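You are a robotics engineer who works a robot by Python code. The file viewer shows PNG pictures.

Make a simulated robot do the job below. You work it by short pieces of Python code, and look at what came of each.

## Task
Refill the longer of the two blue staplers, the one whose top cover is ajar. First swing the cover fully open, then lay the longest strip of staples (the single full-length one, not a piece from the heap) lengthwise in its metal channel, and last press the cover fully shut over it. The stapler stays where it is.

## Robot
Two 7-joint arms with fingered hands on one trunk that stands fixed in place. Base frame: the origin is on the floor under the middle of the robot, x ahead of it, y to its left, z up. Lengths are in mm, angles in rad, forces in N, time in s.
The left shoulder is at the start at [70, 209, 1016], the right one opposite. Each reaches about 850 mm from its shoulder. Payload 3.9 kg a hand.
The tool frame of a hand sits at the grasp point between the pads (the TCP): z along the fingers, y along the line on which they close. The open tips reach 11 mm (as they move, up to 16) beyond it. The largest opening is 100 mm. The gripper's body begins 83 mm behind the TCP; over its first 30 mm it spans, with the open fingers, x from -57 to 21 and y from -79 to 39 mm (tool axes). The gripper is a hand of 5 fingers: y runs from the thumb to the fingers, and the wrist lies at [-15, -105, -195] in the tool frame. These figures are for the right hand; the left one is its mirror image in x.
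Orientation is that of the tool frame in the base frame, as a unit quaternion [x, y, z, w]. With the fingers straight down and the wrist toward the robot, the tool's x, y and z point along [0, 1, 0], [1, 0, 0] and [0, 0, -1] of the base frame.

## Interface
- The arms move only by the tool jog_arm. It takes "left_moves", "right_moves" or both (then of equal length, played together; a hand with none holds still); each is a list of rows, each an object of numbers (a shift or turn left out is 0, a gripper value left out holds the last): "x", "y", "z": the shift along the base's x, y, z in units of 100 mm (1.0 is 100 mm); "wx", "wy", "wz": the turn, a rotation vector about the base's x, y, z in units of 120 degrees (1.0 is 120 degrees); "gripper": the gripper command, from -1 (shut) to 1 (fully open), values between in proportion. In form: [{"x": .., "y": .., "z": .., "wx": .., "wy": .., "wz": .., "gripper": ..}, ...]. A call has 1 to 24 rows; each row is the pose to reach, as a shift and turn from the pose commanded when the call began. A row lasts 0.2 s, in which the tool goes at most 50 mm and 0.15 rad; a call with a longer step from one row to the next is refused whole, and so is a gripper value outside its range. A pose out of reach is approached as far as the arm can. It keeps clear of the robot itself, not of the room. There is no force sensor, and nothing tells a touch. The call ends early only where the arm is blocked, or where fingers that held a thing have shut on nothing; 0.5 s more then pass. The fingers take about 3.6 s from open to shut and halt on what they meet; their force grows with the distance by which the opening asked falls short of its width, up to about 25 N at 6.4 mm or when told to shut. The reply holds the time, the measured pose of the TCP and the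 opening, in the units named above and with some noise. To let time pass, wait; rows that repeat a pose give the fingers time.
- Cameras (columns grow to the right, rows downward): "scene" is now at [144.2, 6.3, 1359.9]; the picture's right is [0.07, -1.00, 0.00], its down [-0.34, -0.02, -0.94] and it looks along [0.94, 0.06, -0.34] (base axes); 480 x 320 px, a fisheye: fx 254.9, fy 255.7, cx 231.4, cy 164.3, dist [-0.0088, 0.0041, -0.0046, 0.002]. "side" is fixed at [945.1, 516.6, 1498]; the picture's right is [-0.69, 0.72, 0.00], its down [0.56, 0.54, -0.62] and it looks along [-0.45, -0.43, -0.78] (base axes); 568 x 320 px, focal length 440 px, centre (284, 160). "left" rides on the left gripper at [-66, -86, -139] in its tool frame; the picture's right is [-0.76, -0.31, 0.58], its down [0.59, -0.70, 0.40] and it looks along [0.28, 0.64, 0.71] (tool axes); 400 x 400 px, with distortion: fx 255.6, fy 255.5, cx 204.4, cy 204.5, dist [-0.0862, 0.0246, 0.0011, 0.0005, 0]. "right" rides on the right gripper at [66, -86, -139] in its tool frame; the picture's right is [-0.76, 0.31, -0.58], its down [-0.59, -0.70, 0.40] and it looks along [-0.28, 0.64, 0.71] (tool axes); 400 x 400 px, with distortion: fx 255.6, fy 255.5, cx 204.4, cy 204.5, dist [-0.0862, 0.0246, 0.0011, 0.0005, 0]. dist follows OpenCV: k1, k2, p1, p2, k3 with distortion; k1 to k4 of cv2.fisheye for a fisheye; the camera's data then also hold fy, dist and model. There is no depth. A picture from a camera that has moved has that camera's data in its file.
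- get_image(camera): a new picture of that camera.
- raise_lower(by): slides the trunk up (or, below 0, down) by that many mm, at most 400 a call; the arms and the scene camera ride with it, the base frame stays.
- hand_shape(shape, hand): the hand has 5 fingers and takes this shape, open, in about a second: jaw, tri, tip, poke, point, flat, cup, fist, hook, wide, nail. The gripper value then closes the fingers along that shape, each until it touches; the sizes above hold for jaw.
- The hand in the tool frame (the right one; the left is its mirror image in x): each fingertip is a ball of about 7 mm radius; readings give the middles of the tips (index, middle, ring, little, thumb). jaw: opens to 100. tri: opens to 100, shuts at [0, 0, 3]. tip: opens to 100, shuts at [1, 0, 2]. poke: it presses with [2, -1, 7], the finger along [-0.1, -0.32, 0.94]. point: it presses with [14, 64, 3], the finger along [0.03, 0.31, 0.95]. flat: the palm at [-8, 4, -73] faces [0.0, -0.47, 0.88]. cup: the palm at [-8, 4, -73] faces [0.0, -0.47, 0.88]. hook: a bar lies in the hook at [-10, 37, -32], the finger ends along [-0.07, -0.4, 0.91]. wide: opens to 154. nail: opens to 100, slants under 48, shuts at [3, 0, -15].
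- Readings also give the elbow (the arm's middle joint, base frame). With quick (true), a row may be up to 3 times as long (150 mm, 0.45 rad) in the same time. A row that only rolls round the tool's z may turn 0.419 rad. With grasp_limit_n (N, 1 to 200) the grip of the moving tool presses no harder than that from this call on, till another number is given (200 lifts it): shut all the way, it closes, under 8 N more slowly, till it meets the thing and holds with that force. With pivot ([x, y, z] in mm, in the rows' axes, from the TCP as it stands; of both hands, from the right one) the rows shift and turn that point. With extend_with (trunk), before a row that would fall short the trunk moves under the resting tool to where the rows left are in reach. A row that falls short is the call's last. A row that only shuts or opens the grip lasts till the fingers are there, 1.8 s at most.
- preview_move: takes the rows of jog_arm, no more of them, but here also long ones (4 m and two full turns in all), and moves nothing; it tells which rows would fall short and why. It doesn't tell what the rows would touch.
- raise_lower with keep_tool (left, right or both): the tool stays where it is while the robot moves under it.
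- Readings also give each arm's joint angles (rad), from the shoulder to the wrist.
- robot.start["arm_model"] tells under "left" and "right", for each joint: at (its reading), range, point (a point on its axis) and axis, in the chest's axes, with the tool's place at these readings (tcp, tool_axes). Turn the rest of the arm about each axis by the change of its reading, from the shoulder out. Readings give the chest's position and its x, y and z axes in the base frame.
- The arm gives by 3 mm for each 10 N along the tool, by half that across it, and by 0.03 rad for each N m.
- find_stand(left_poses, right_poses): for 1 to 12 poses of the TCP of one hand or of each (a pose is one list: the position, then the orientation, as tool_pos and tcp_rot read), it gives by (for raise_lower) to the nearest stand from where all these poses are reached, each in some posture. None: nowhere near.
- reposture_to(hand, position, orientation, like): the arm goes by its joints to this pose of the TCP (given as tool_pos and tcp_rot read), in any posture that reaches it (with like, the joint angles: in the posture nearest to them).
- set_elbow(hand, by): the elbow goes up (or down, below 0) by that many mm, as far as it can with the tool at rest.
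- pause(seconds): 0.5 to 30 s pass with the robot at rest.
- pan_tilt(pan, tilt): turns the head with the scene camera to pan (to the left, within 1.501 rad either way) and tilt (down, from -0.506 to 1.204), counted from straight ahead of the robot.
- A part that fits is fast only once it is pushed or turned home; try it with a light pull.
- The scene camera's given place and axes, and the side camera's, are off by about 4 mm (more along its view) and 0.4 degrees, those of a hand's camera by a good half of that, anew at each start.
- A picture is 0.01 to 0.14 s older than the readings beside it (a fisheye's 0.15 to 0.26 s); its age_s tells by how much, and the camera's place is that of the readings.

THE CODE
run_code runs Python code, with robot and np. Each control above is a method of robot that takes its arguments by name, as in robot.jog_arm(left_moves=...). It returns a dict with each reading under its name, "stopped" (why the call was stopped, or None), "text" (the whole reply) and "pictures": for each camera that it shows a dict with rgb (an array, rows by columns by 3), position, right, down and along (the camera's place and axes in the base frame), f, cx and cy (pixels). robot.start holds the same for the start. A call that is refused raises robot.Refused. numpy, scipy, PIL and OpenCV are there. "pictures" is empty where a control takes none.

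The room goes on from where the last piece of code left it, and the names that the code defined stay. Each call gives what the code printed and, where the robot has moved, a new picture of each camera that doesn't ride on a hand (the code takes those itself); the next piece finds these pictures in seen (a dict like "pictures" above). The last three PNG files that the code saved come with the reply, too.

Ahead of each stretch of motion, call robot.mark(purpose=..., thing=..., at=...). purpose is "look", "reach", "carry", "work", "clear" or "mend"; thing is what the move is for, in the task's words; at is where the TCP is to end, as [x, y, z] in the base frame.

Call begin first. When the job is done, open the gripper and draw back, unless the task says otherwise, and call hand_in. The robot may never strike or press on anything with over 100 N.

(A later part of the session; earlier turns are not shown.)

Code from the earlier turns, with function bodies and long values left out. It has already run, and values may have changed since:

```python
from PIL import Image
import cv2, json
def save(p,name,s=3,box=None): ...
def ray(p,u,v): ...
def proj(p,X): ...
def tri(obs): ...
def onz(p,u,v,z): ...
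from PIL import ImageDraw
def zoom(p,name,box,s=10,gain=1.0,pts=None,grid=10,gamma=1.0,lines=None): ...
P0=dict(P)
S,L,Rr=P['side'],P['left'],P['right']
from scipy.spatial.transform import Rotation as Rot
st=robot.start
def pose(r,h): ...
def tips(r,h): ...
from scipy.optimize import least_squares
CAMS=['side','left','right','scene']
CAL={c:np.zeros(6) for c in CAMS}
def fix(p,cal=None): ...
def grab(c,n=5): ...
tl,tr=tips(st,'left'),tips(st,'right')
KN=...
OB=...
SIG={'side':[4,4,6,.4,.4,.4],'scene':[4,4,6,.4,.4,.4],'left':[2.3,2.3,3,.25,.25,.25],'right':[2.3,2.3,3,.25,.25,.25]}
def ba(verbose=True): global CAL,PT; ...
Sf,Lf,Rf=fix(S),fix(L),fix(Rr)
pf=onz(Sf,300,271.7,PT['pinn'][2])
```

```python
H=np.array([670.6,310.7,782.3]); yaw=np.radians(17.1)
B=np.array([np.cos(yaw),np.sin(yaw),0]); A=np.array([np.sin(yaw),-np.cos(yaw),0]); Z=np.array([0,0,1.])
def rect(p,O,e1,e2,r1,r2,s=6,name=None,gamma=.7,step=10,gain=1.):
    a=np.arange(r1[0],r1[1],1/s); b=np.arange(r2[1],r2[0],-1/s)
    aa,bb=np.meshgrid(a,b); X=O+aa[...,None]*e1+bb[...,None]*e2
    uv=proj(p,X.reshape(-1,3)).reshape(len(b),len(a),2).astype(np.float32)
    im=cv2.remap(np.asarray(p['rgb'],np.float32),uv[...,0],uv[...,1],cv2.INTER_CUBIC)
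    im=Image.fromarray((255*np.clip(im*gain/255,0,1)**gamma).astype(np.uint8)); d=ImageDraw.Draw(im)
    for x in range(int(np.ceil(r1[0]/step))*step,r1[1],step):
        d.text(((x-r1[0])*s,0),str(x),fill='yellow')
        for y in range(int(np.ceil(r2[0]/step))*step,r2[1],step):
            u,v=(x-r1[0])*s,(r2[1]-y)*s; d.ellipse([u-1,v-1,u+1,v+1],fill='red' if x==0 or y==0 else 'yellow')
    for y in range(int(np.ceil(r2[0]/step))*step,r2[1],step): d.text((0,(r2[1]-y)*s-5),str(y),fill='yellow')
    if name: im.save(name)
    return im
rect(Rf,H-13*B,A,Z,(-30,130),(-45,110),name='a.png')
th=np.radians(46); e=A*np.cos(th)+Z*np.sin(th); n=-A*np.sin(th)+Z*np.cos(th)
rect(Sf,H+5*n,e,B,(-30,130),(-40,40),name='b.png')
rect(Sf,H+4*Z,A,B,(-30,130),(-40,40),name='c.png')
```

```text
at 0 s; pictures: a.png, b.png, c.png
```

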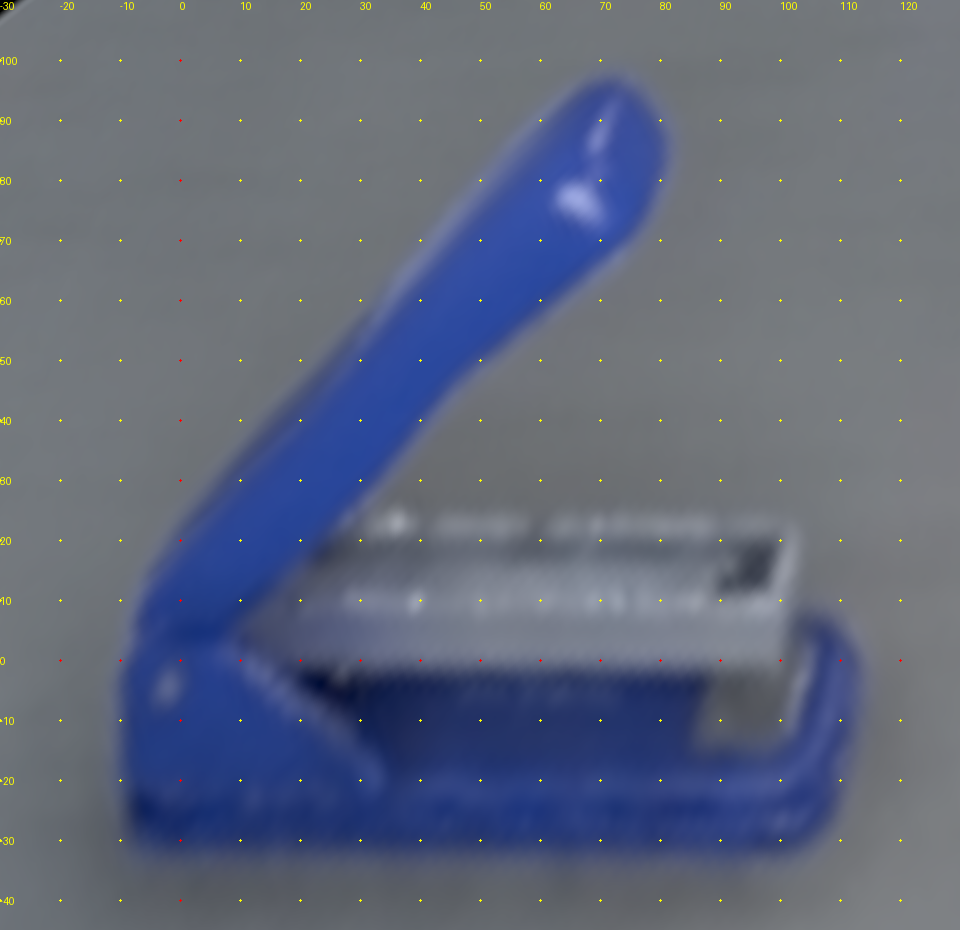

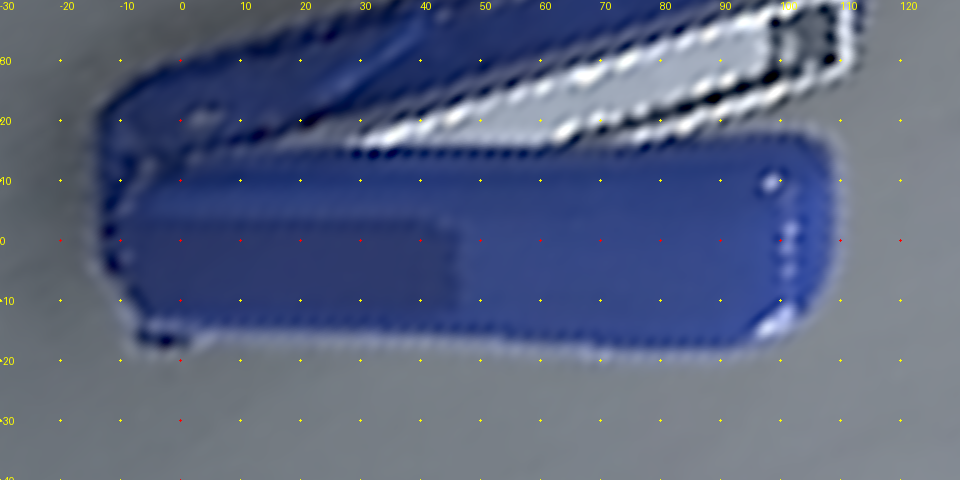

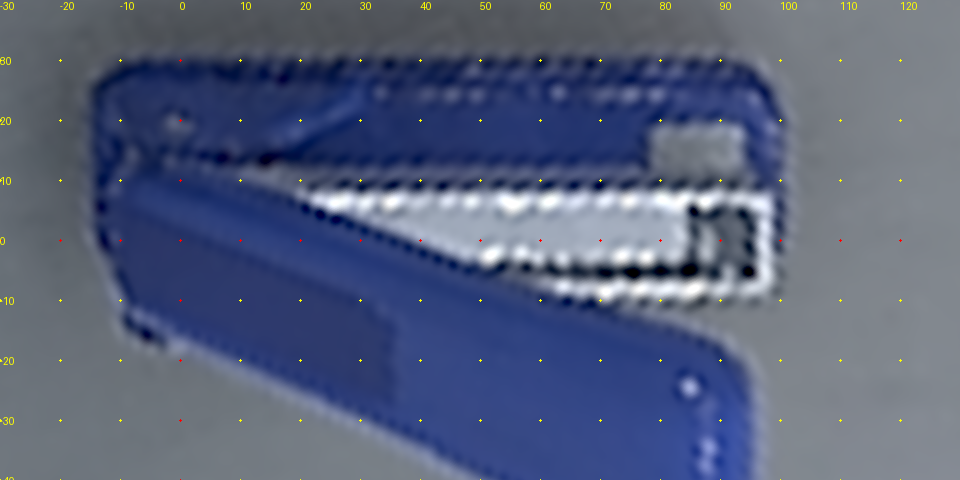

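```python
from scipy.spatial.transform import Slerp
from scipy.interpolate import PchipInterpolator
CMD={h:(np.array(st['arm_model'][h]['tcp'])*0+pose(st,h)[0],pose(st,h)[1]) for h in('left','right')}
def ori(yawd,pitch=0,roll=0):
    # fingers down, wrist to the robot; pitch: fingers swing forward; roll: about the tool's y
    R0=np.array([[0,1,0],[1,0,0],[0,0,-1.]]).T
    return Rot.from_euler('z',yawd,degrees=True).as_matrix()@Rot.from_euler('y',-pitch,degrees=True).as_matrix()@Rot.from_euler('x',roll,degrees=True).as_matrix()@R0
def torows(h,poses,grips=None):
    p0,R0=CMD[h]; rows=[]
    for i,(p,R) in enumerate(poses):
        d=(p-p0)/100; w=Rot.from_matrix(R@R0.T).as_rotvec()/np.radians(120)
        r=dict(x=d[0],y=d[1],z=d[2],wx=w[0],wy=w[1],wz=w[2])
        if grips is not None:
            g=grips[i] if hasattr(grips,'__len__') else grips
            if g is not None: r['gripper']=g
        rows.append({k:float(v) for k,v in r.items()})
    return rows
def path(h,wps,step=35,ang=.12,n=None,ease=True):
    w=[CMD[h]]+list(wps); t=[0]
    for (p,R),(q,Q) in zip(w,w[1:]):
        t.append(t[-1]+max(np.linalg.norm(q-p)/step,Rot.from_matrix(Q@R.T).magnitude()/ang,1e-3))
    f=PchipInterpolator(t,np.array([p for p,_ in w])); s=Slerp(t,Rot.from_matrix([R for _,R in w]))
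    n=n or max(1,int(np.ceil(t[-1]))); u=np.arange(1,n+1)/n
    if ease: u=u-.18*np.sin(2*np.pi*u)/(2*np.pi)
    ts=np.clip(u*t[-1],0,t[-1])
    return [(f(x),s(x).as_matrix()) for x in ts]
def show(r,hs=('left',)):
    print('t',r['t'],'stopped',r['stopped'],'chest',r['chest position'])
    for h in hs:
        p,R=pose(r,h); print(h,p,'err',p-CMD[h][0],'rot err',np.degrees(Rot.from_matrix(R@CMD[h][1].T).as_rotvec()),'open',r[h+'_opening'],'\n q',r[h+'_joint angles'],'elbow',r[h+'_elbow'],'\n tips',r[h+'_fingertips'])
def go(left=None,right=None,lg=None,rg=None,**kw):
    global last
    a={}
    if left: a['left_moves']=torows('left',left,lg)
    if right: a['right_moves']=torows('right',right,rg)
    last=robot.jog_arm(**a,**kw)
    if left: CMD['left']=left[-1]
    if right: CMD['right']=right[-1]
    if last['stopped']: print(last['text'])
    show(last,[h for h,x in(('left',left),('right',right)) if x]); return last
def pol(r,deg,b=0): return H+r*(A*np.cos(np.radians(deg))+Z*np.sin(np.radians(deg)))+b*B
robot.mark(purpose='reach',thing='top cover of the longer blue stapler',at=(pol(85,31)-ori(47,42)@np.array([-14,62,-3])).tolist())
last=robot.hand_shape(shape='point',hand='left'); show(last)
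TIP=np.array(last['left_fingertips'][0])
def ft(X,R): return (X-R@TIP,R)
R1=ori(47,42); d1=R1@np.array([-.03,.31,.95])
wps=[ft(pol(85,31)-70*d1+10*Z,R1),ft(pol(85,31),R1),ft(pol(85,80),ori(40,35)),ft(pol(85,120),ori(32,25)),ft(pol(85,168),ori(25,12))]
print(robot.preview_move(left_moves=torows('left',wps))['text'])
for w in wps: print(w[0],(np.array(last['left_fingertips'])@w[1].T+w[0])[:,2])
save(grab('left',1),'l.png',2)
```

```text
t 1.6 stopped None chest [0.6, -0.2, 1015.0]
left [454.2 391.1 967.2] err [-0.1  0.   0. ] rot err [0. 0. 0.] open 93.1 
 q [2.96, -0.333, -0.71, 2.145, 1.162, -0.712, -0.737] elbow [143.0, 132.5, 1287.0] 
 tips [[-14.1, 62.5, -4.3], [9.9, -17.4, -42.1], [22.9, -19.7, -42.2], [35.1, -18.4, -46.1], [-17.9, 31.9, -23.1]]
left hand would fall short: row 1, 2, 3, 4, 5 (row 1: the arm would meet the robot's body; short by 295.0 mm and 0.838 rad; another posture of the arm reaches the last pose; with extend_with the robot looks for a place from which the rows are in reach)
left fingertips at the last pose, as now bent (base frame): [[646.0, 390.0, 799.0], [557.0, 375.0, 819.0], [549.0, 386.0, 819.0], [546.0, 397.0, 824.0], [617.0, 372.0, 812.0]]
[609.12 175.91 825.96] [870.98 845.6  844.14 847.91 864.47]
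[652.   218.81 781.06] [826.08 800.71 799.24 803.01 819.57]
[628.55 276.07 826.64] [866.01 851.14 849.91 853.85 863.86]
[604.14 334.22 825.6 ] [855.91 856.4  855.52 859.61 860.02]
[585.6  377.49 782.77] [799.97 820.33 819.95 824.04 812.  ]
at 2 s; pictures: scene, side, l.png
```

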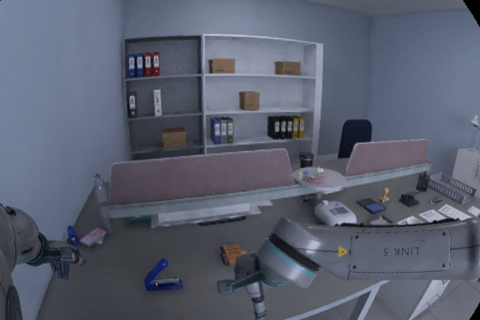

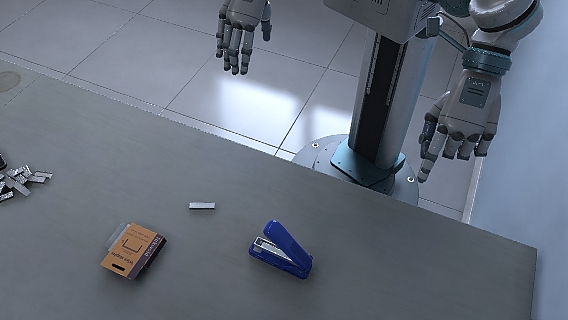

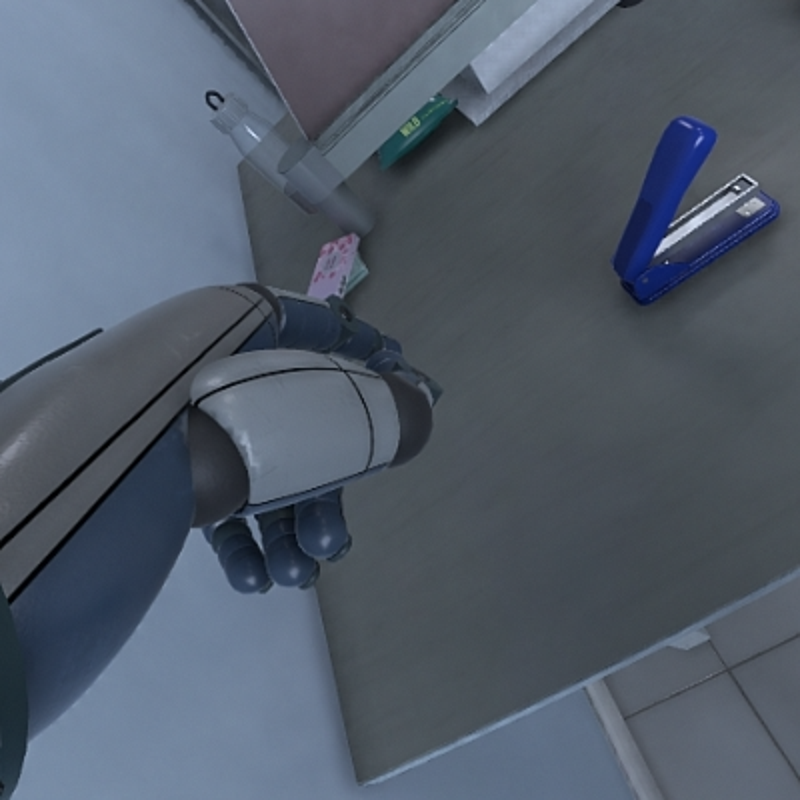

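```python
AM=st['arm_model']
def fk(h,q,chest=1015.):
    m=AM[h]; R=np.eye(3); t=np.zeros(3); pts=[]; axs=[]
    for i in range(7):
        P_=np.array(m['point'][i]); ax=np.array(m['axis'][i]); ax=ax/np.linalg.norm(ax)
        pts.append(R@P_+t); axs.append(R@ax)
        Ri=cv2.Rodrigues(ax*(q[i]-m['at'][i]))[0]
        t=t+R@(P_-Ri@P_); R=R@Ri
    c=np.array([.6,-.2,chest+1.5])
    return R@m['tcp']+t+c,R@np.array(m['tool_axes']).T,np.array(pts)+c,np.array(axs)
def ik(h,p,R,q0,chest=1015.,w=.5):
    lo,hi=np.array(AM[h]['range']).T
    def f(q):
        a,b,_,_=fk(h,q,chest); return np.r_[a-p,200*Rot.from_matrix(b@R.T).as_rotvec(),w*(q-q0)]
    def J(q):
        a,b,pts,axs=fk(h,q,chest); return np.r_[np.cross(axs,a-pts).T,200*axs.T,w*np.eye(7)]
    s=least_squares(f,np.clip(q0,lo+1e-3,hi-1e-3),J,bounds=(lo,hi),max_nfev=80)
    return s.x,np.linalg.norm(s.fun[:6]),np.minimum(s.x-lo,hi-s.x).min()
STRIP=np.array([710.2,72.4,752.])
tests={'pre':wps[0],'in':wps[1],'end':wps[4],'pick':(STRIP,ori(45)),'place':(H+55*A+3*Z,ori(17.1))}
rng=np.random.default_rng(0); lo,hi=np.array(AM['left']['range']).T
for k,(p,R) in tests.items():
    sol=[]
    for i in range(40):
        q,e,m=ik('left',p,R,rng.uniform(lo,hi))
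        if e<1: sol.append((fk('left',q)[2][3][2],q,m))
    sol.sort(key=lambda s:s[0]); print(k,len(sol))
    for z,q,m in sol[::3]: print('  ',q,round(m,2),fk('left',q)[2][3].round())
```

```text
pre 21
   [ 0.46  0.16  2.51  1.79  2.86 -2.04  1.78] 0.0 [219. 237. 770.]
   [ 0.72  0.41  2.2   1.79 -2.86 -2.39  2.22] 0.0 [264. 300. 821.]
   [ 0.96  0.52  1.92  1.79 -2.42 -2.61  2.59] 0.26 [292. 328. 874.]
   [ 1.35  0.57  1.49  1.79 -1.91 -2.72  3.  ] 0.0 [323. 339. 958.]
   [ 1.92  0.34  0.85  1.79 -0.14  2.32 -1.68] 0.55 [ 339.  285. 1094.]
   [ 2.16  0.07  0.55  1.79  0.41  1.94 -1.25] 0.47 [ 324.  212. 1156.]
   [ 2.25 -0.1   0.43  1.79  0.66  1.73 -1.08] 0.3 [ 310.  167. 1175.]
in 24
   [ 0.47  0.21  2.57  1.62  2.81 -1.81  1.79] 0.0 [222. 253. 774.]
   [ 0.49  0.25  2.53  1.62  2.86 -1.85  1.83] 0.0 [227. 262. 778.]
   [ 1.78  0.41  0.84  1.62 -0.17  2.11 -1.59] 0.76 [ 342.  302. 1053.]
   [ 1.82  0.36  0.77  1.62 -0.08  2.06 -1.52] 0.76 [ 344.  292. 1065.]
   [ 1.97  0.19  0.55  1.62  0.24  1.87 -1.28] 0.59 [ 344.  247. 1103.]
   [ 2.02  0.09  0.45  1.62  0.4   1.77 -1.17] 0.49 [ 342.  220. 1118.]
   [ 2.14 -0.4   0.04  1.62  1.03  1.26 -0.79] 0.0 [ 309.   95. 1135.]
   [ 2.11 -0.18  0.21  1.62  0.76  1.48 -0.93] 0.22 [ 327.  149. 1138.]
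end 23
   [ 0.58 -0.4  -2.49  1.95 -0.87  1.55  2.3 ] 0.0 [239. 113. 801.]
   [ 1.11  1.37  1.89  1.95 -2.15 -1.28  1.6 ] 0.57 [151. 485. 987.]
   [ 1.3   1.38  1.68  1.94 -2.14 -1.25  1.63] 0.57 [152. 486. 997.]
   [-1.15  1.8  -2.22  1.95 -2.13 -1.16  1.71] 0.0 [ 160.  483. 1037.]
   [-0.86  1.89 -2.57  1.95 -2.12 -1.08  1.78] 0.0 [ 167.  477. 1067.]
   [ 2.55  0.91  0.14  1.94  0.56  0.82 -1.55] 0.42 [ 195.  433. 1150.]
   [ 2.22 -0.4  -0.65  1.95 -0.82  0.55  1.21] 0.0 [ 301.  112. 1163.]
   [ 2.56  0.83  0.08  1.94  0.57  0.76 -1.45] 0.4 [ 203.  419. 1165.]
pick 22
   [ 1.14  0.01  2.25  0.86 -0.48  1.96 -2.43] 0.31 [341. 188. 914.]
   [ 1.24  0.07  2.02  0.86 -0.21  1.92 -2.32] 0.47 [348. 202. 935.]
   [ 1.39  0.11  1.69  0.86  0.15  1.82 -2.16] 0.52 [356. 212. 968.]
   [ 1.6   0.09  1.23  0.86  0.68  1.62 -1.96] 0.49 [ 360.  207. 1016.]
   [ 1.64  0.08  1.15  0.86  0.77  1.58 -1.93] 0.48 [ 360.  203. 1025.]
   [ 1.73  0.02  0.93  0.86 -1.26 -1.46  2.12] 0.42 [ 358.  191. 1046.]
   [ 1.89 -0.18  0.41  0.86 -0.8  -1.19  1.99] 0.22 [ 346.  145. 1080.]
   [ 1.93 -0.3   0.17  0.86  2.02  1.08 -1.85] 0.1 [ 337.  119. 1086.]
place 23
   [ 0.89  0.59  2.53  1.42 -0.05  1.72 -2.99] 0.01 [280. 354. 878.]
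   [ 1.32  0.82  1.83  1.42  0.46  1.44 -2.6 ] 0.4 [283. 400. 970.]
   [ 1.61  0.83  1.42  1.42  0.71  1.26 -2.43] 0.57 [ 287.  401. 1020.]
   [-1.15  2.44 -2.31  1.42 -1.54 -0.97  1.43] 0.0 [ 293.  377. 1094.]
   [-1.15  2.44 -2.31  1.42 -1.54 -0.97  1.43] 0.0 [ 293.  377. 1094.]
   [ 2.04  0.65  0.74  1.42  1.16  0.91 -2.19] 0.81 [ 295.  368. 1107.]
   [ 2.13 -0.4  -0.57  1.42  1.3  -0.47 -0.39] 0.0 [ 314.  111. 1140.]
   [ 2.23 -0.2  -0.3   1.42  0.64 -0.3  -0.05] 0.2 [ 313.  161. 1168.]
at 2 s; pictures: none, as the robot has not moved
```

```python
R1=ori(45,40); d1=R1@np.array([-.03,.31,.95])
pre=ft(pol(85,31)-80*d1+15*Z,R1)
qpre,e,m=ik('left',*pre,np.array([1.92,.34,.85,1.79,-.14,2.32,-1.68])); print(pre[0],qpre,e,m)
q0=np.array(last['left_joint angles'])
for s in np.linspace(0,1,11):
    p,R,pts,_=fk('left',q0+(qpre-q0)*s); print(p.round(),(p+R@TIP).round(),'wrist',pts[5].round(),'elbow',pts[3].round())
park=(np.array([450,-250,967.]),CMD['right'][1])
print(robot.preview_move(right_moves=torows('right',path('right',[park])))['text'])
```

```text
[600.48 172.85 839.89] [ 1.96  0.4   0.88  1.87 -0.13  2.29 -1.7 ] 0.00022396536772984876 0.5681987841883194
[454. 391. 966.] [518. 399. 970.] wrist [ 351.  368. 1161.] elbow [ 143.  133. 1286.]
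[488. 387. 914.] [552. 390. 916.] wrist [ 393.  341. 1110.] elbow [ 173.  150. 1281.]
[521. 371. 868.] [585. 369. 869.] wrist [ 422.  308. 1057.] elbow [ 202.  166. 1271.]
[552. 343. 831.] [615. 333. 834.] wrist [ 440.  269. 1008.] elbow [ 229.  183. 1258.]
[579. 303. 804.] [642. 289. 811.] wrist [448. 228. 967.] elbow [ 253.  199. 1241.]
[602. 259. 790.] [662. 240. 803.] wrist [449. 185. 934.] elbow [ 275.  215. 1222.]
[617. 216. 789.] [674. 198. 810.] wrist [446. 144. 912.] elbow [ 293.  232. 1201.]
[624. 183. 800.] [679. 169. 829.] wrist [442. 107. 901.] elbow [ 308.  248. 1178.]
[624. 165. 816.] [676. 159. 853.] wrist [439.  75. 901.] elbow [ 319.  265. 1154.]
[616. 163. 831.] [664. 169. 874.] wrist [439.  52. 908.] elbow [ 327.  282. 1129.]
[600. 173. 840.] [642. 195. 883.] wrist [444.  38. 922.] elbow [ 331.  299. 1104.]
right hand would fall short: row 7, 8 (row 7: joint 1, 7 at its end (1 is at the shoulder); short by 10.0 mm and 0.0 rad; another posture of the arm reaches the last pose; with extend_with the robot looks for a place from which the rows are in reach)
right fingertips at the last pose, as now bent (base frame): [[499.0, -226.0, 966.0], [507.0, -241.0, 962.0], [513.0, -257.0, 966.0], [514.0, -272.0, 987.0], [395.0, -270.0, 963.0]]
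at 2 s; pictures: scene, side
```

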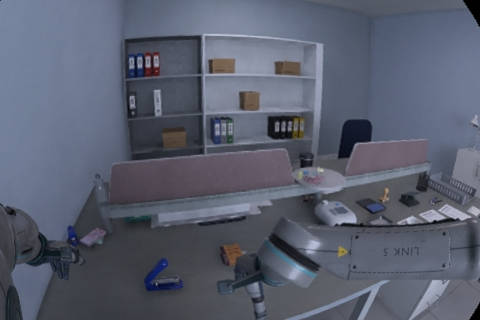

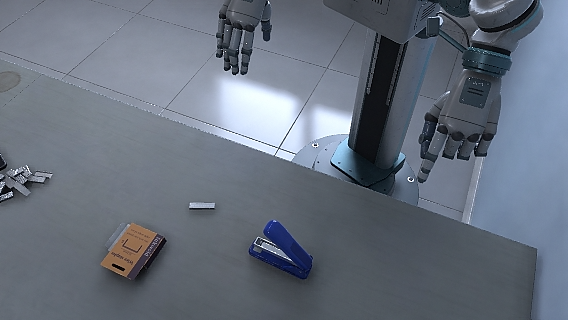

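```python
park=(np.array([485,-250,960.]),ori(0))
pp=path('right',[park],step=40)
pv=robot.preview_move(right_moves=torows('right',pp)); print(pv['text'])
if 'short' not in pv['text'].split('\n')[0] or 'no row' in pv['text']:
    robot.mark(purpose='clear',thing='room for the left arm at the stapler and strip',at=park[0].tolist())
    go(right=pp)
for w in ([pre],[(np.array([540,330,950.]),ori(25,10)),pre],[(np.array([520,390,950.]),ori(30,20)),pre]):
    print(robot.preview_move(left_moves=torows('left',path('left',w)))['text'])
mid=(np.array([555,215,905.]),R1)
qm,e,m=ik('left',*mid,qpre+np.array([.3,0,-.3,0,.4,-.3,.3])); print(qm,e,m)
for s in np.linspace(0,1,11):
    p,R,pts,_=fk('left',q0+(qm-q0)*s); print(p.round(),(p+R@TIP).round(),'b',((p+R@TIP-H)@B).round(),'elbow',pts[3].round())
```

```text
every row is in reach
right fingertips at the last pose, as now bent (base frame): [[540.0, -244.0, 959.0], [542.0, -261.0, 955.0], [542.0, -278.0, 959.0], [538.0, -293.0, 980.0], [427.0, -250.0, 956.0]]
t 3.5 stopped None chest [0.4, -0.7, 1016.3]
right [ 485.7 -250.7  957.6] err [ 0.7 -0.7 -2.4] rot err [0.   0.16 0.08] open 99.8 
 q [2.695, 1.319, 0.82, 2.18, 1.065, 1.51, -2.756] elbow [128.9, -483.2, 1089.2] 
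 tips [[6.2, 55.0, -0.1], [-11.1, 56.6, 3.9], [-28.7, 57.0, -0.4], [-42.3, 52.7, -20.7], [-0.4, -58.2, 2.7]]
left hand would fall short: row 1, 2, 3, 4, 5, 6, 7, 8, 9 (row 1: the arm would meet the robot's body; short by 22.0 mm and 0.07 rad; another posture of the arm reaches the last pose; with extend_with the robot looks for a place from which the rows are in reach)
left fingertips at the last pose, as now bent (base frame): [[642.0, 195.0, 882.0], [562.0, 149.0, 861.0], [549.0, 154.0, 863.0], [540.0, 161.0, 868.0], [617.0, 166.0, 877.0]]
left hand would fall short: row 4, 5, 6, 7, 8, 9 (row 4: the arm would meet the robot's body; short by 17.0 mm and 0.052 rad; another posture of the arm reaches the last pose; with extend_with the robot looks for a place from which the rows are in reach)
left fingertips at the last pose, as now bent (base frame): [[642.0, 195.0, 882.0], [562.0, 149.0, 861.0], [549.0, 154.0, 863.0], [540.0, 161.0, 868.0], [617.0, 166.0, 877.0]]
left hand would fall short: row 4, 5, 6, 7, 8, 9, 10, 11 (row 4: the arm would meet the robot's body; short by 14.0 mm and 0.087 rad; another posture of the arm reaches the last pose; with extend_with the robot looks for a place from which the rows are in reach)
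left fingertips at the last pose, as now bent (base frame): [[642.0, 195.0, 882.0], [562.0, 149.0, 861.0], [549.0, 154.0, 863.0], [540.0, 161.0, 868.0], [617.0, 166.0, 877.0]]
[ 2.42  0.39  0.62  2.14  0.28  2.04 -1.44] 0.000432816886468169 0.36964578363647016
[454. 391. 966.] [518. 399. 970.] b -120.0 elbow [ 143.  133. 1286.]
[480. 389. 926.] [544. 396. 931.] b -96.0 elbow [ 161.  150. 1285.]
[504. 380. 893.] [568. 385. 898.] b -76.0 elbow [ 178.  167. 1282.]
[525. 364. 867.] [589. 367. 875.] b -61.0 elbow [ 194.  184. 1278.]
[545. 341. 849.] [608. 343. 861.] b -51.0 elbow [ 209.  201. 1271.]
[561. 315. 841.] [623. 315. 858.] b -45.0 elbow [ 222.  218. 1263.]
[572. 287. 842.] [632. 286. 865.] b -44.0 elbow [ 235.  234. 1254.]
[578. 260. 852.] [635. 262. 881.] b -48.0 elbow [ 246.  251. 1243.]
[577. 238. 868.] [630. 244. 903.] b -58.0 elbow [ 255.  268. 1232.]
[570. 223. 887.] [618. 236. 927.] b -73.0 elbow [ 263.  285. 1220.]
[555. 215. 905.] [597. 237. 948.] b -92.0 elbow [ 268.  301. 1207.]
at 4 s; pictures: scene, side
```

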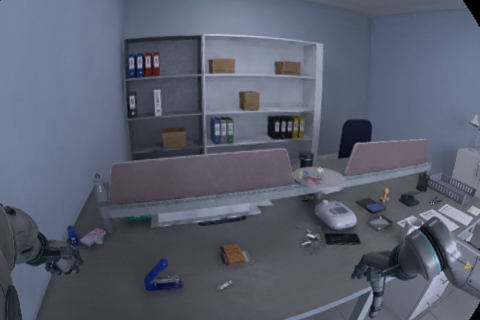

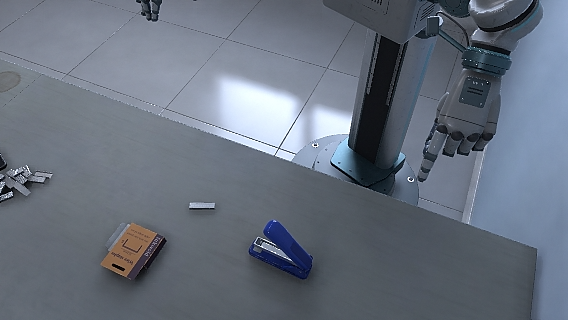

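```python
CMD['right']=(park[0],park[1])
mid=(np.array([548,210,915.]),R1)
qm,e,m=ik('left',*mid,np.array([2.35,.48,.72,2.14,.2,2.1,-1.5])); print(qm,e,m)
print([((lambda p,R,a,b:(p+R@TIP-H)@B)(*fk('left',q0+(qm-q0)*s))).round() for s in np.linspace(0,1,11)])
robot.mark(purpose='reach',thing='top cover of the longer blue stapler',at=ft(pol(85,31),R1)[0].tolist())
last=robot.reposture_to(hand='left',position=mid[0].tolist(),orientation=Rot.from_matrix(R1).as_quat().tolist(),like=qm.tolist())
CMD['left']=mid; show(last)
L1=grab('left'); save(L1,'l.png',2)
```

```text
[ 2.4   0.45  0.69  2.16  0.21  2.14 -1.54] 0.00011533758517693027 0.3490271848093318
[np.float64(-120.0), np.float64(-97.0), np.float64(-78.0), np.float64(-64.0), np.float64(-54.0), np.float64(-49.0), np.float64(-49.0), np.float64(-54.0), np.float64(-65.0), np.float64(-80.0), np.float64(-100.0)]
t 7.2 stopped None chest [-0.5, 0.3, 1017.5]
left [547.9 209.  914.7] err [-0.1 -1.  -0.3] rot err [-0.12 -0.02 -0.2 ] open 93.1 
 q [2.428, 0.421, 0.668, 2.166, 0.248, 2.101, -1.503] elbow [266.0, 307.6, 1203.7] 
 tips [[-13.9, 61.8, -3.0], [10.7, -19.2, -45.0], [23.8, -21.8, -50.2], [33.8, -19.6, -54.9], [-17.1, 30.4, -24.5]]
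at 7 s; pictures: scene, side, l.png
```

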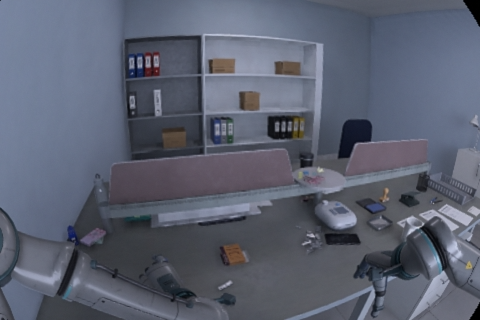

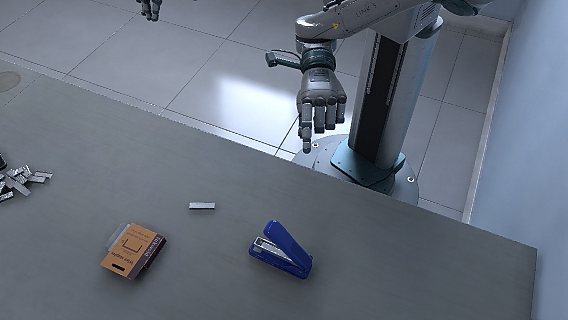

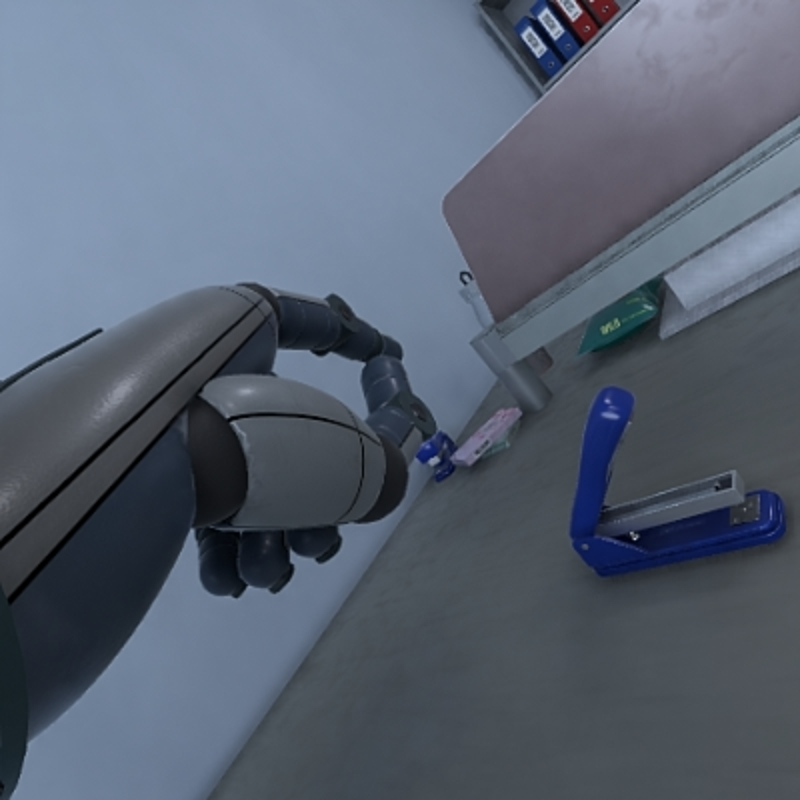

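```python
TIP=np.array(last['left_fingertips'][0])
zoom(fix(L1),'a.png',(275,185,400,300),8,gamma=.6,pts=[PT['cfn'],PT['cff'],PT['pinn'],pol(85,31)])
rect(fix(L1),H-14*B,A,Z,(-30,130),(-45,110),name='b.png',gamma=.6)
Sc1=grab('scene'); zoom(Sc1,'c.png',(200,215,370,305),8,gamma=.8,grid=20)
wp=[ft(pol(85,31)-60*d1+3*Z,R1),ft(pol(85,31,1),R1)]
pp=path('left',wp,step=28); print(len(pp),robot.preview_move(left_moves=torows('left',pp+[ft(pol(85,80),ori(40,35)),ft(pol(85,120),ori(32,25)),ft(pol(85,168),ori(25,12))]))['text'])
```

```text
7 every row is in reach
left fingertips at the last pose, as now bent (base frame): [[646.0, 390.0, 801.0], [557.0, 375.0, 824.0], [547.0, 385.0, 829.0], [544.0, 395.0, 834.0], [615.0, 372.0, 815.0]]
at 7 s; pictures: scene, side, a.png, b.png, c.png
```

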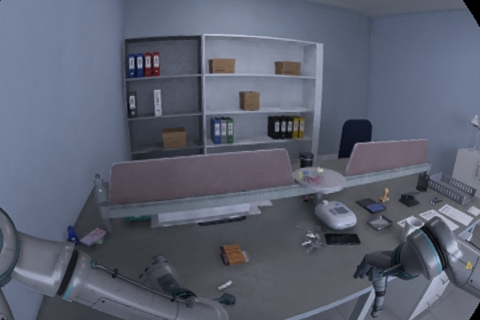

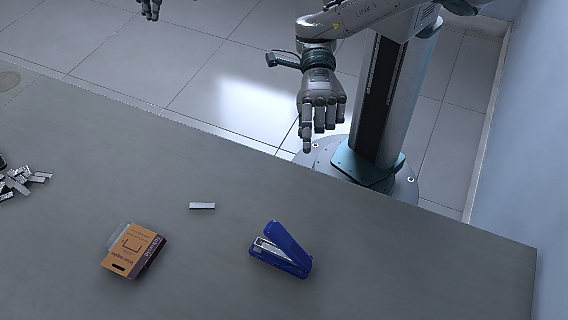

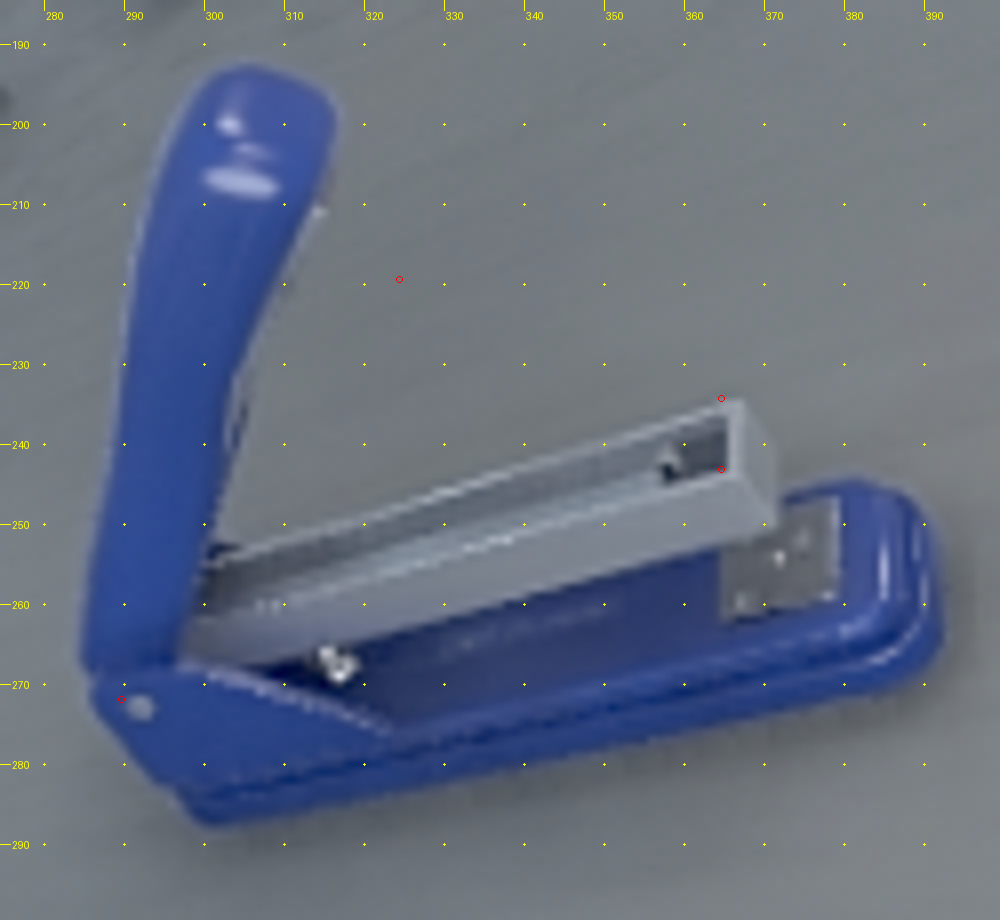

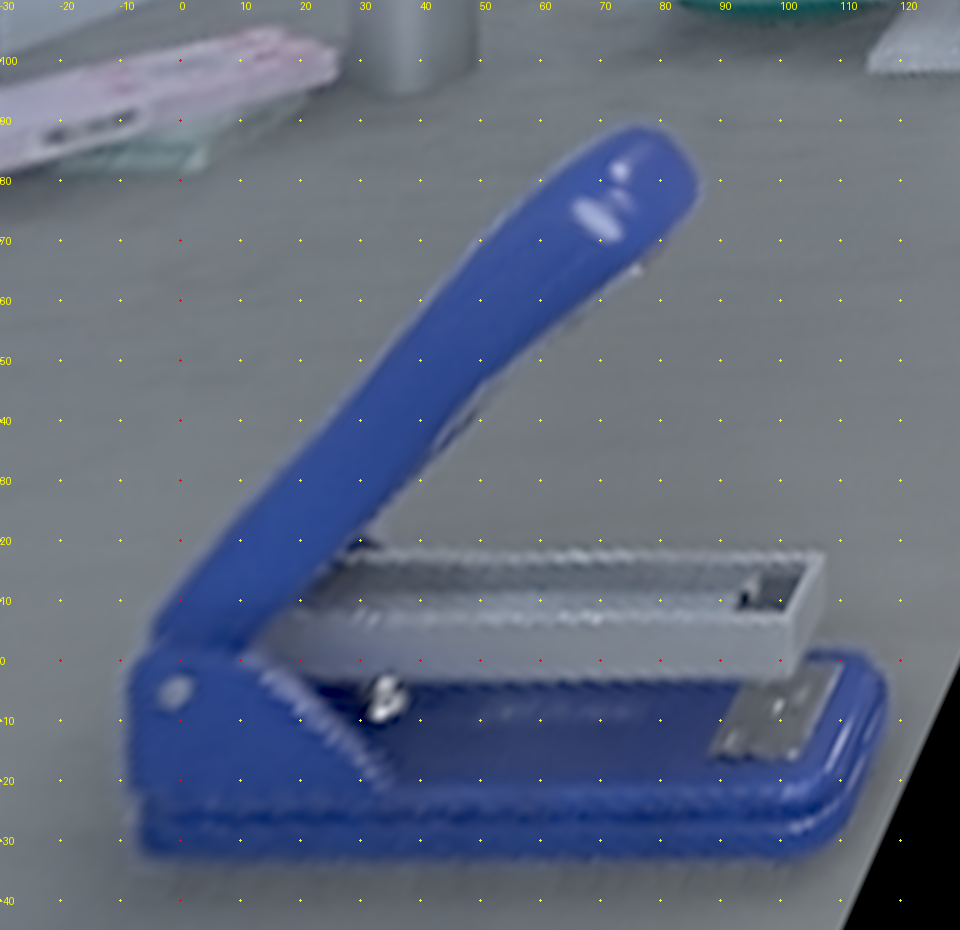

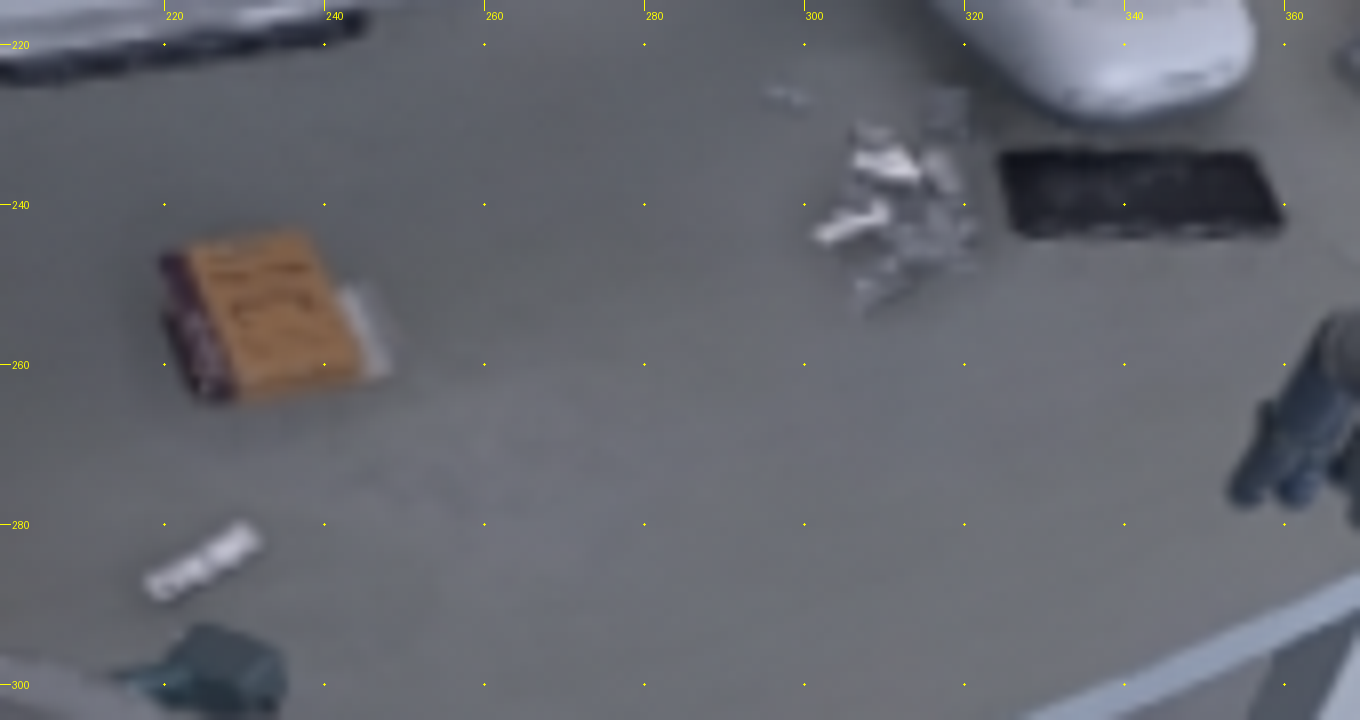

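```python
OB['cfn'].append((L1,366.3,243.3)); OB['cff'].append((L1,366.2,235.2)); OB['pinn'].append((L1,292,273))
go(left=pp)
L2=grab('left'); S2=grab('side'); r2=last
zoom(fix(L2),'a.png',(100,80,400,380),3,gamma=.6,pts=[PT['cfn'],PT['cff'],PT['pinn'],*tips(last,'left')],grid=20)
zoom(fix(S2),'b.png',(220,150,340,290),7,gamma=.7,pts=tips(last,'left'))
```

```text
t 9.1 stopped None chest [-0.5, 0.2, 1017.2]
left [648.2 219.2 784.3] err [-2.84  0.13  0.24] rot err [0.15 0.06 0.  ] open 93.1 
 q [1.951, 0.298, 0.635, 1.669, 0.129, 1.897, -1.363] elbow [340.9, 277.5, 1097.7] 
 tips [[-13.9, 61.8, -3.0], [10.7, -19.2, -45.0], [23.8, -21.8, -50.2], [33.8, -19.6, -54.9], [-17.1, 30.4, -24.5]]
at 9 s; pictures: scene, side, a.png, b.png
```

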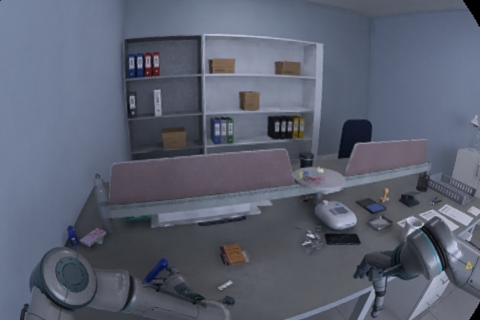

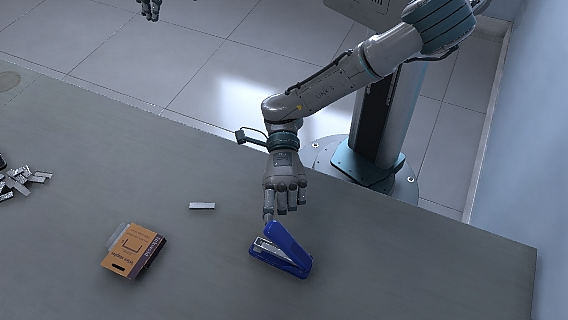

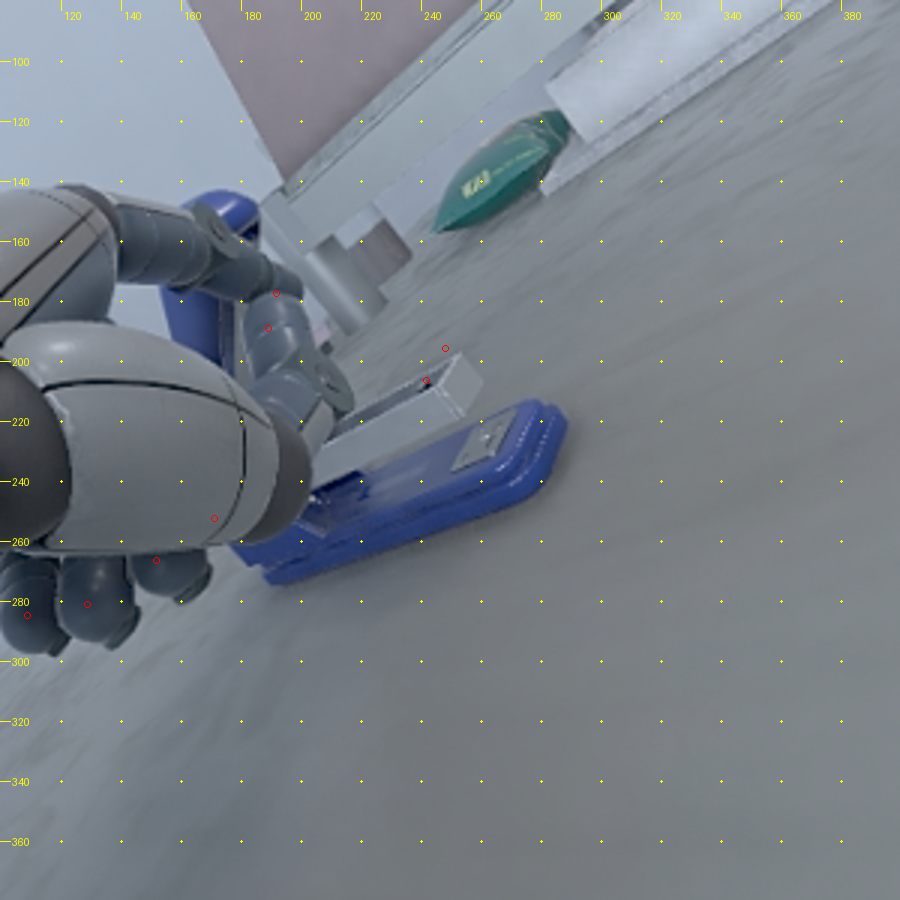

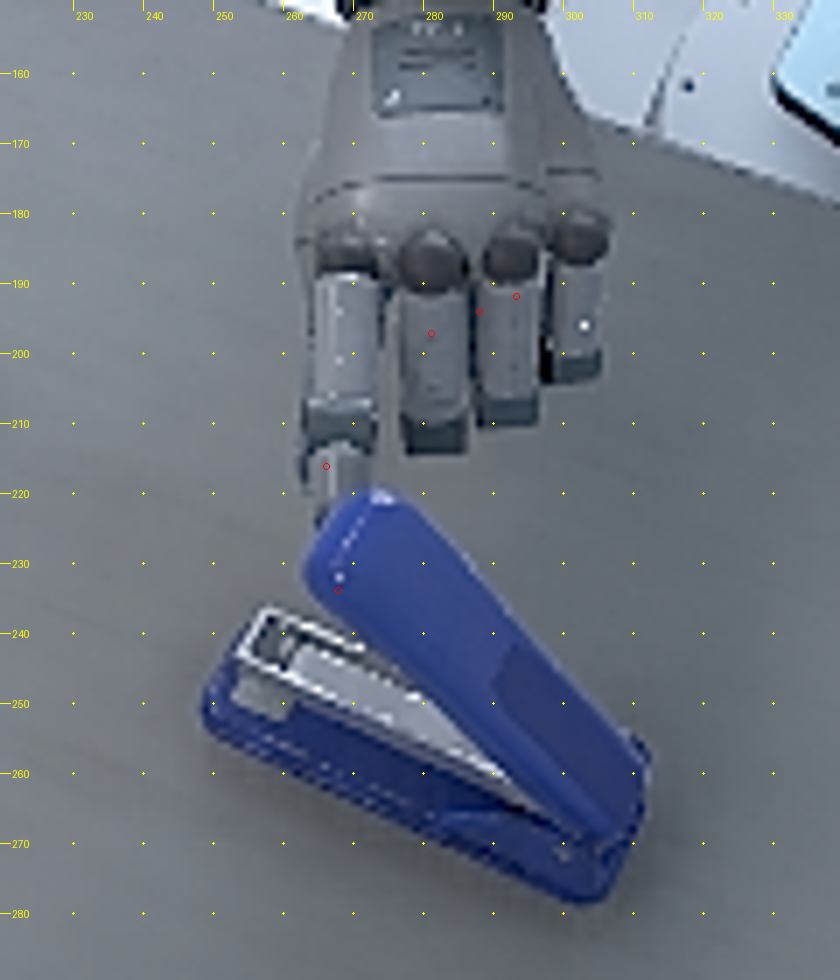

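```python
def arcR(t): return ori(np.interp(t,[31,80,120,168],[45,41,33,25]),np.interp(t,[31,80,120,168],[40,36,26,14]))
robot.mark(purpose='work',thing='top cover of the longer blue stapler: swing it open',at=ft(pol(85,92,2),arcR(92))[0].tolist())
go(left=[ft(pol(85,t,2),arcR(t)) for t in [35,39,44,50,57,64,71,78,85,92]])
L3=grab('left'); S3=grab('side'); r3=last
zoom(fix(L3),'a.png',(100,80,400,380),3,gamma=.6,pts=[PT['cfn'],PT['cff'],PT['pinn'],*tips(last,'left')],grid=20)
zoom(fix(S3),'b.png',(235,190,375,310),7,gamma=.7,pts=[PT['cfn'],PT['cff'],pf,tips(last,'left')[0]])
```

```text
t 11.6 stopped None chest [-0.5, 0.1, 1017.2]
left [622.9 293.9 831.8] err [-0.84  0.23  0.73] rot err [0.15 0.04 0.13] open 93.1 
 q [2.21, 0.698, 0.572, 1.957, 0.11, 1.641, -1.443] elbow [269.4, 378.1, 1132.2] 
 tips [[-13.9, 61.8, -3.0], [10.7, -19.2, -45.0], [23.8, -21.8, -50.2], [33.8, -19.6, -54.9], [-17.1, 30.4, -24.5]]
at 12 s; pictures: scene, side, a.png, b.png
```

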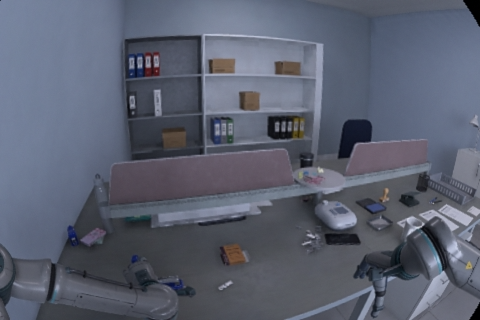

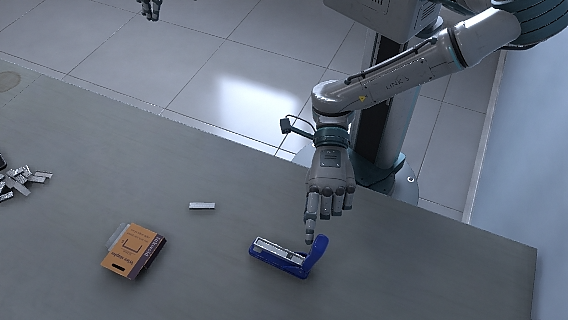

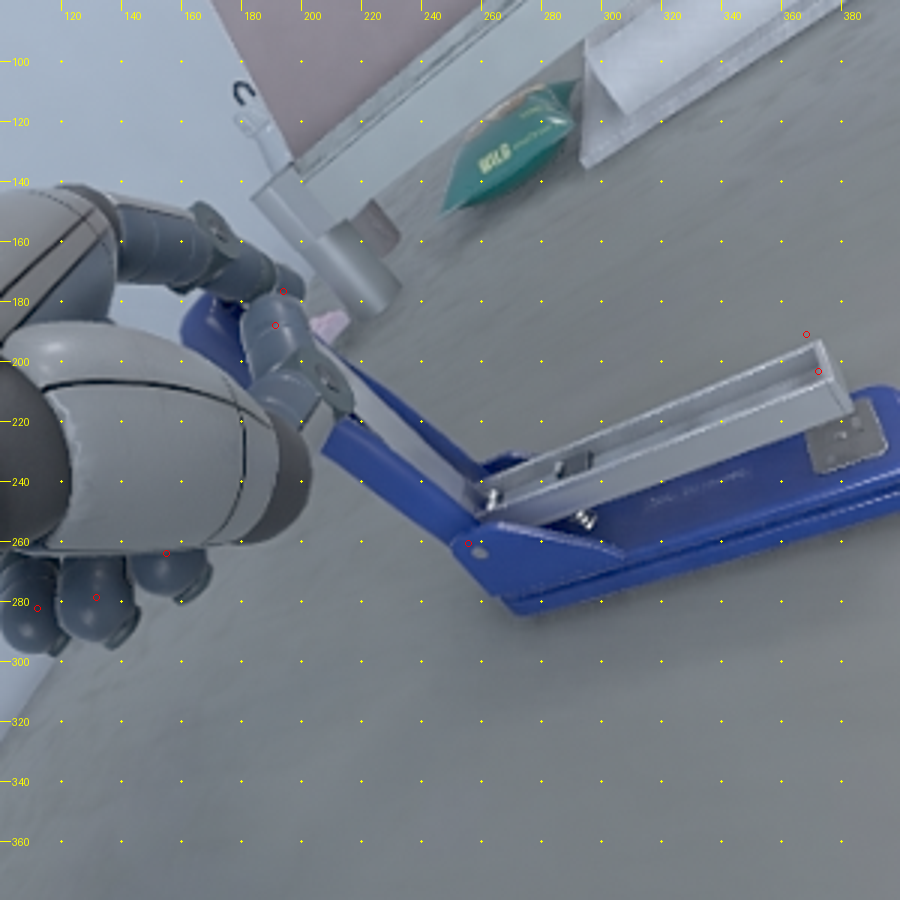

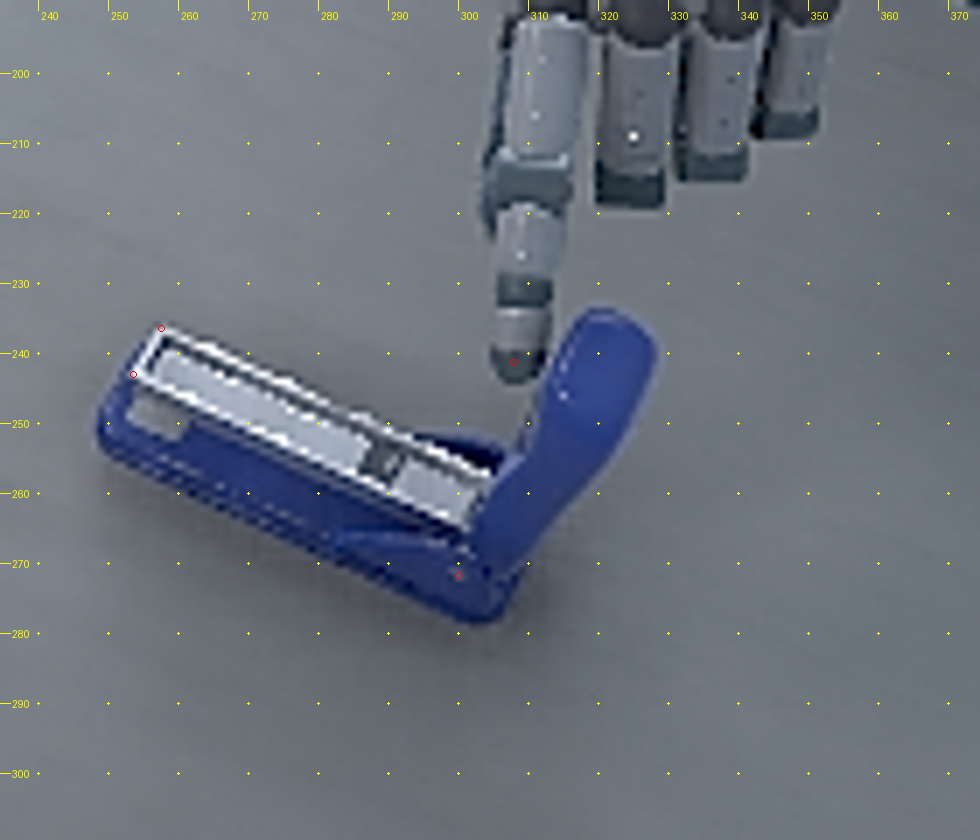

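```python
def shift(pa,pb,box=(243,232,280,268)):
    g=lambda p:cv2.GaussianBlur(np.asarray(p['rgb'],np.float32)[box[1]:box[3],box[0]:box[2],1],(0,0),.8)
    W=np.eye(2,3,dtype=np.float32)
    try: c,W=cv2.findTransformECC(g(pa),g(pb),W,cv2.MOTION_TRANSLATION,(3,100,1e-6),None,1)
    except cv2.error: return np.array([9,9.]),0
    return W[:,2],c
t=92
for k in range(2):
    go(left=[ft(pol(85,x,2),arcR(x)) for x in (t+5,t+10)]); t+=10
    S4=grab('side',3); s,c=shift(S3,S4); print(t,s,c)
    if np.linalg.norm(s)>.4: break
L4=grab('left'); r4=last
zoom(fix(L4),'a.png',(100,80,400,380),3,gamma=.6,grid=20)
zoom(fix(S4),'b.png',(235,200,375,320),7,gamma=.7,pts=[PT['cfn'],PT['cff'],pf,tips(last,'left')[0]])
rect(fix(L4),H-14*B,A,Z,(-110,110),(-45,120),s=4,name='c.png',gamma=.6)
```

```text
t 12.4 stopped None chest [-0.5, 0.3, 1017.2]
left [617.4 308.9 833.3] err [-0.1   0.4   1.81] rot err [-0.18  0.07 -0.34] open 93.1 
 q [2.257, 0.798, 0.552, 1.991, 0.127, 1.539, -1.478] elbow [251.8, 402.1, 1130.8] 
 tips [[-13.9, 61.8, -3.0], [10.7, -19.2, -45.0], [23.8, -21.8, -50.2], [33.8, -19.6, -54.9], [-17.1, 30.4, -24.5]]
102 [0.03 0.01] 0.999426750344494
t 13.2 stopped None chest [-0.6, 0.4, 1017.2]
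left [613.1 323.2 828.8] err [ 1.6   0.22 -0.65] rot err [-0.11 -0.17  0.06] open 93.1 
 q [2.292, 0.881, 0.527, 2.012, 0.141, 1.454, -1.508] elbow [233.3, 424.0, 1129.2] 
 tips [[-13.9, 61.8, -3.0], [10.7, -19.2, -45.0], [23.8, -21.8, -50.2], [33.8, -19.6, -54.9], [-17.1, 30.4, -24.5]]
112 [0.02 0.  ] 0.9995522689602786
at 13 s; pictures: scene, side, a.png, b.png, c.png
```

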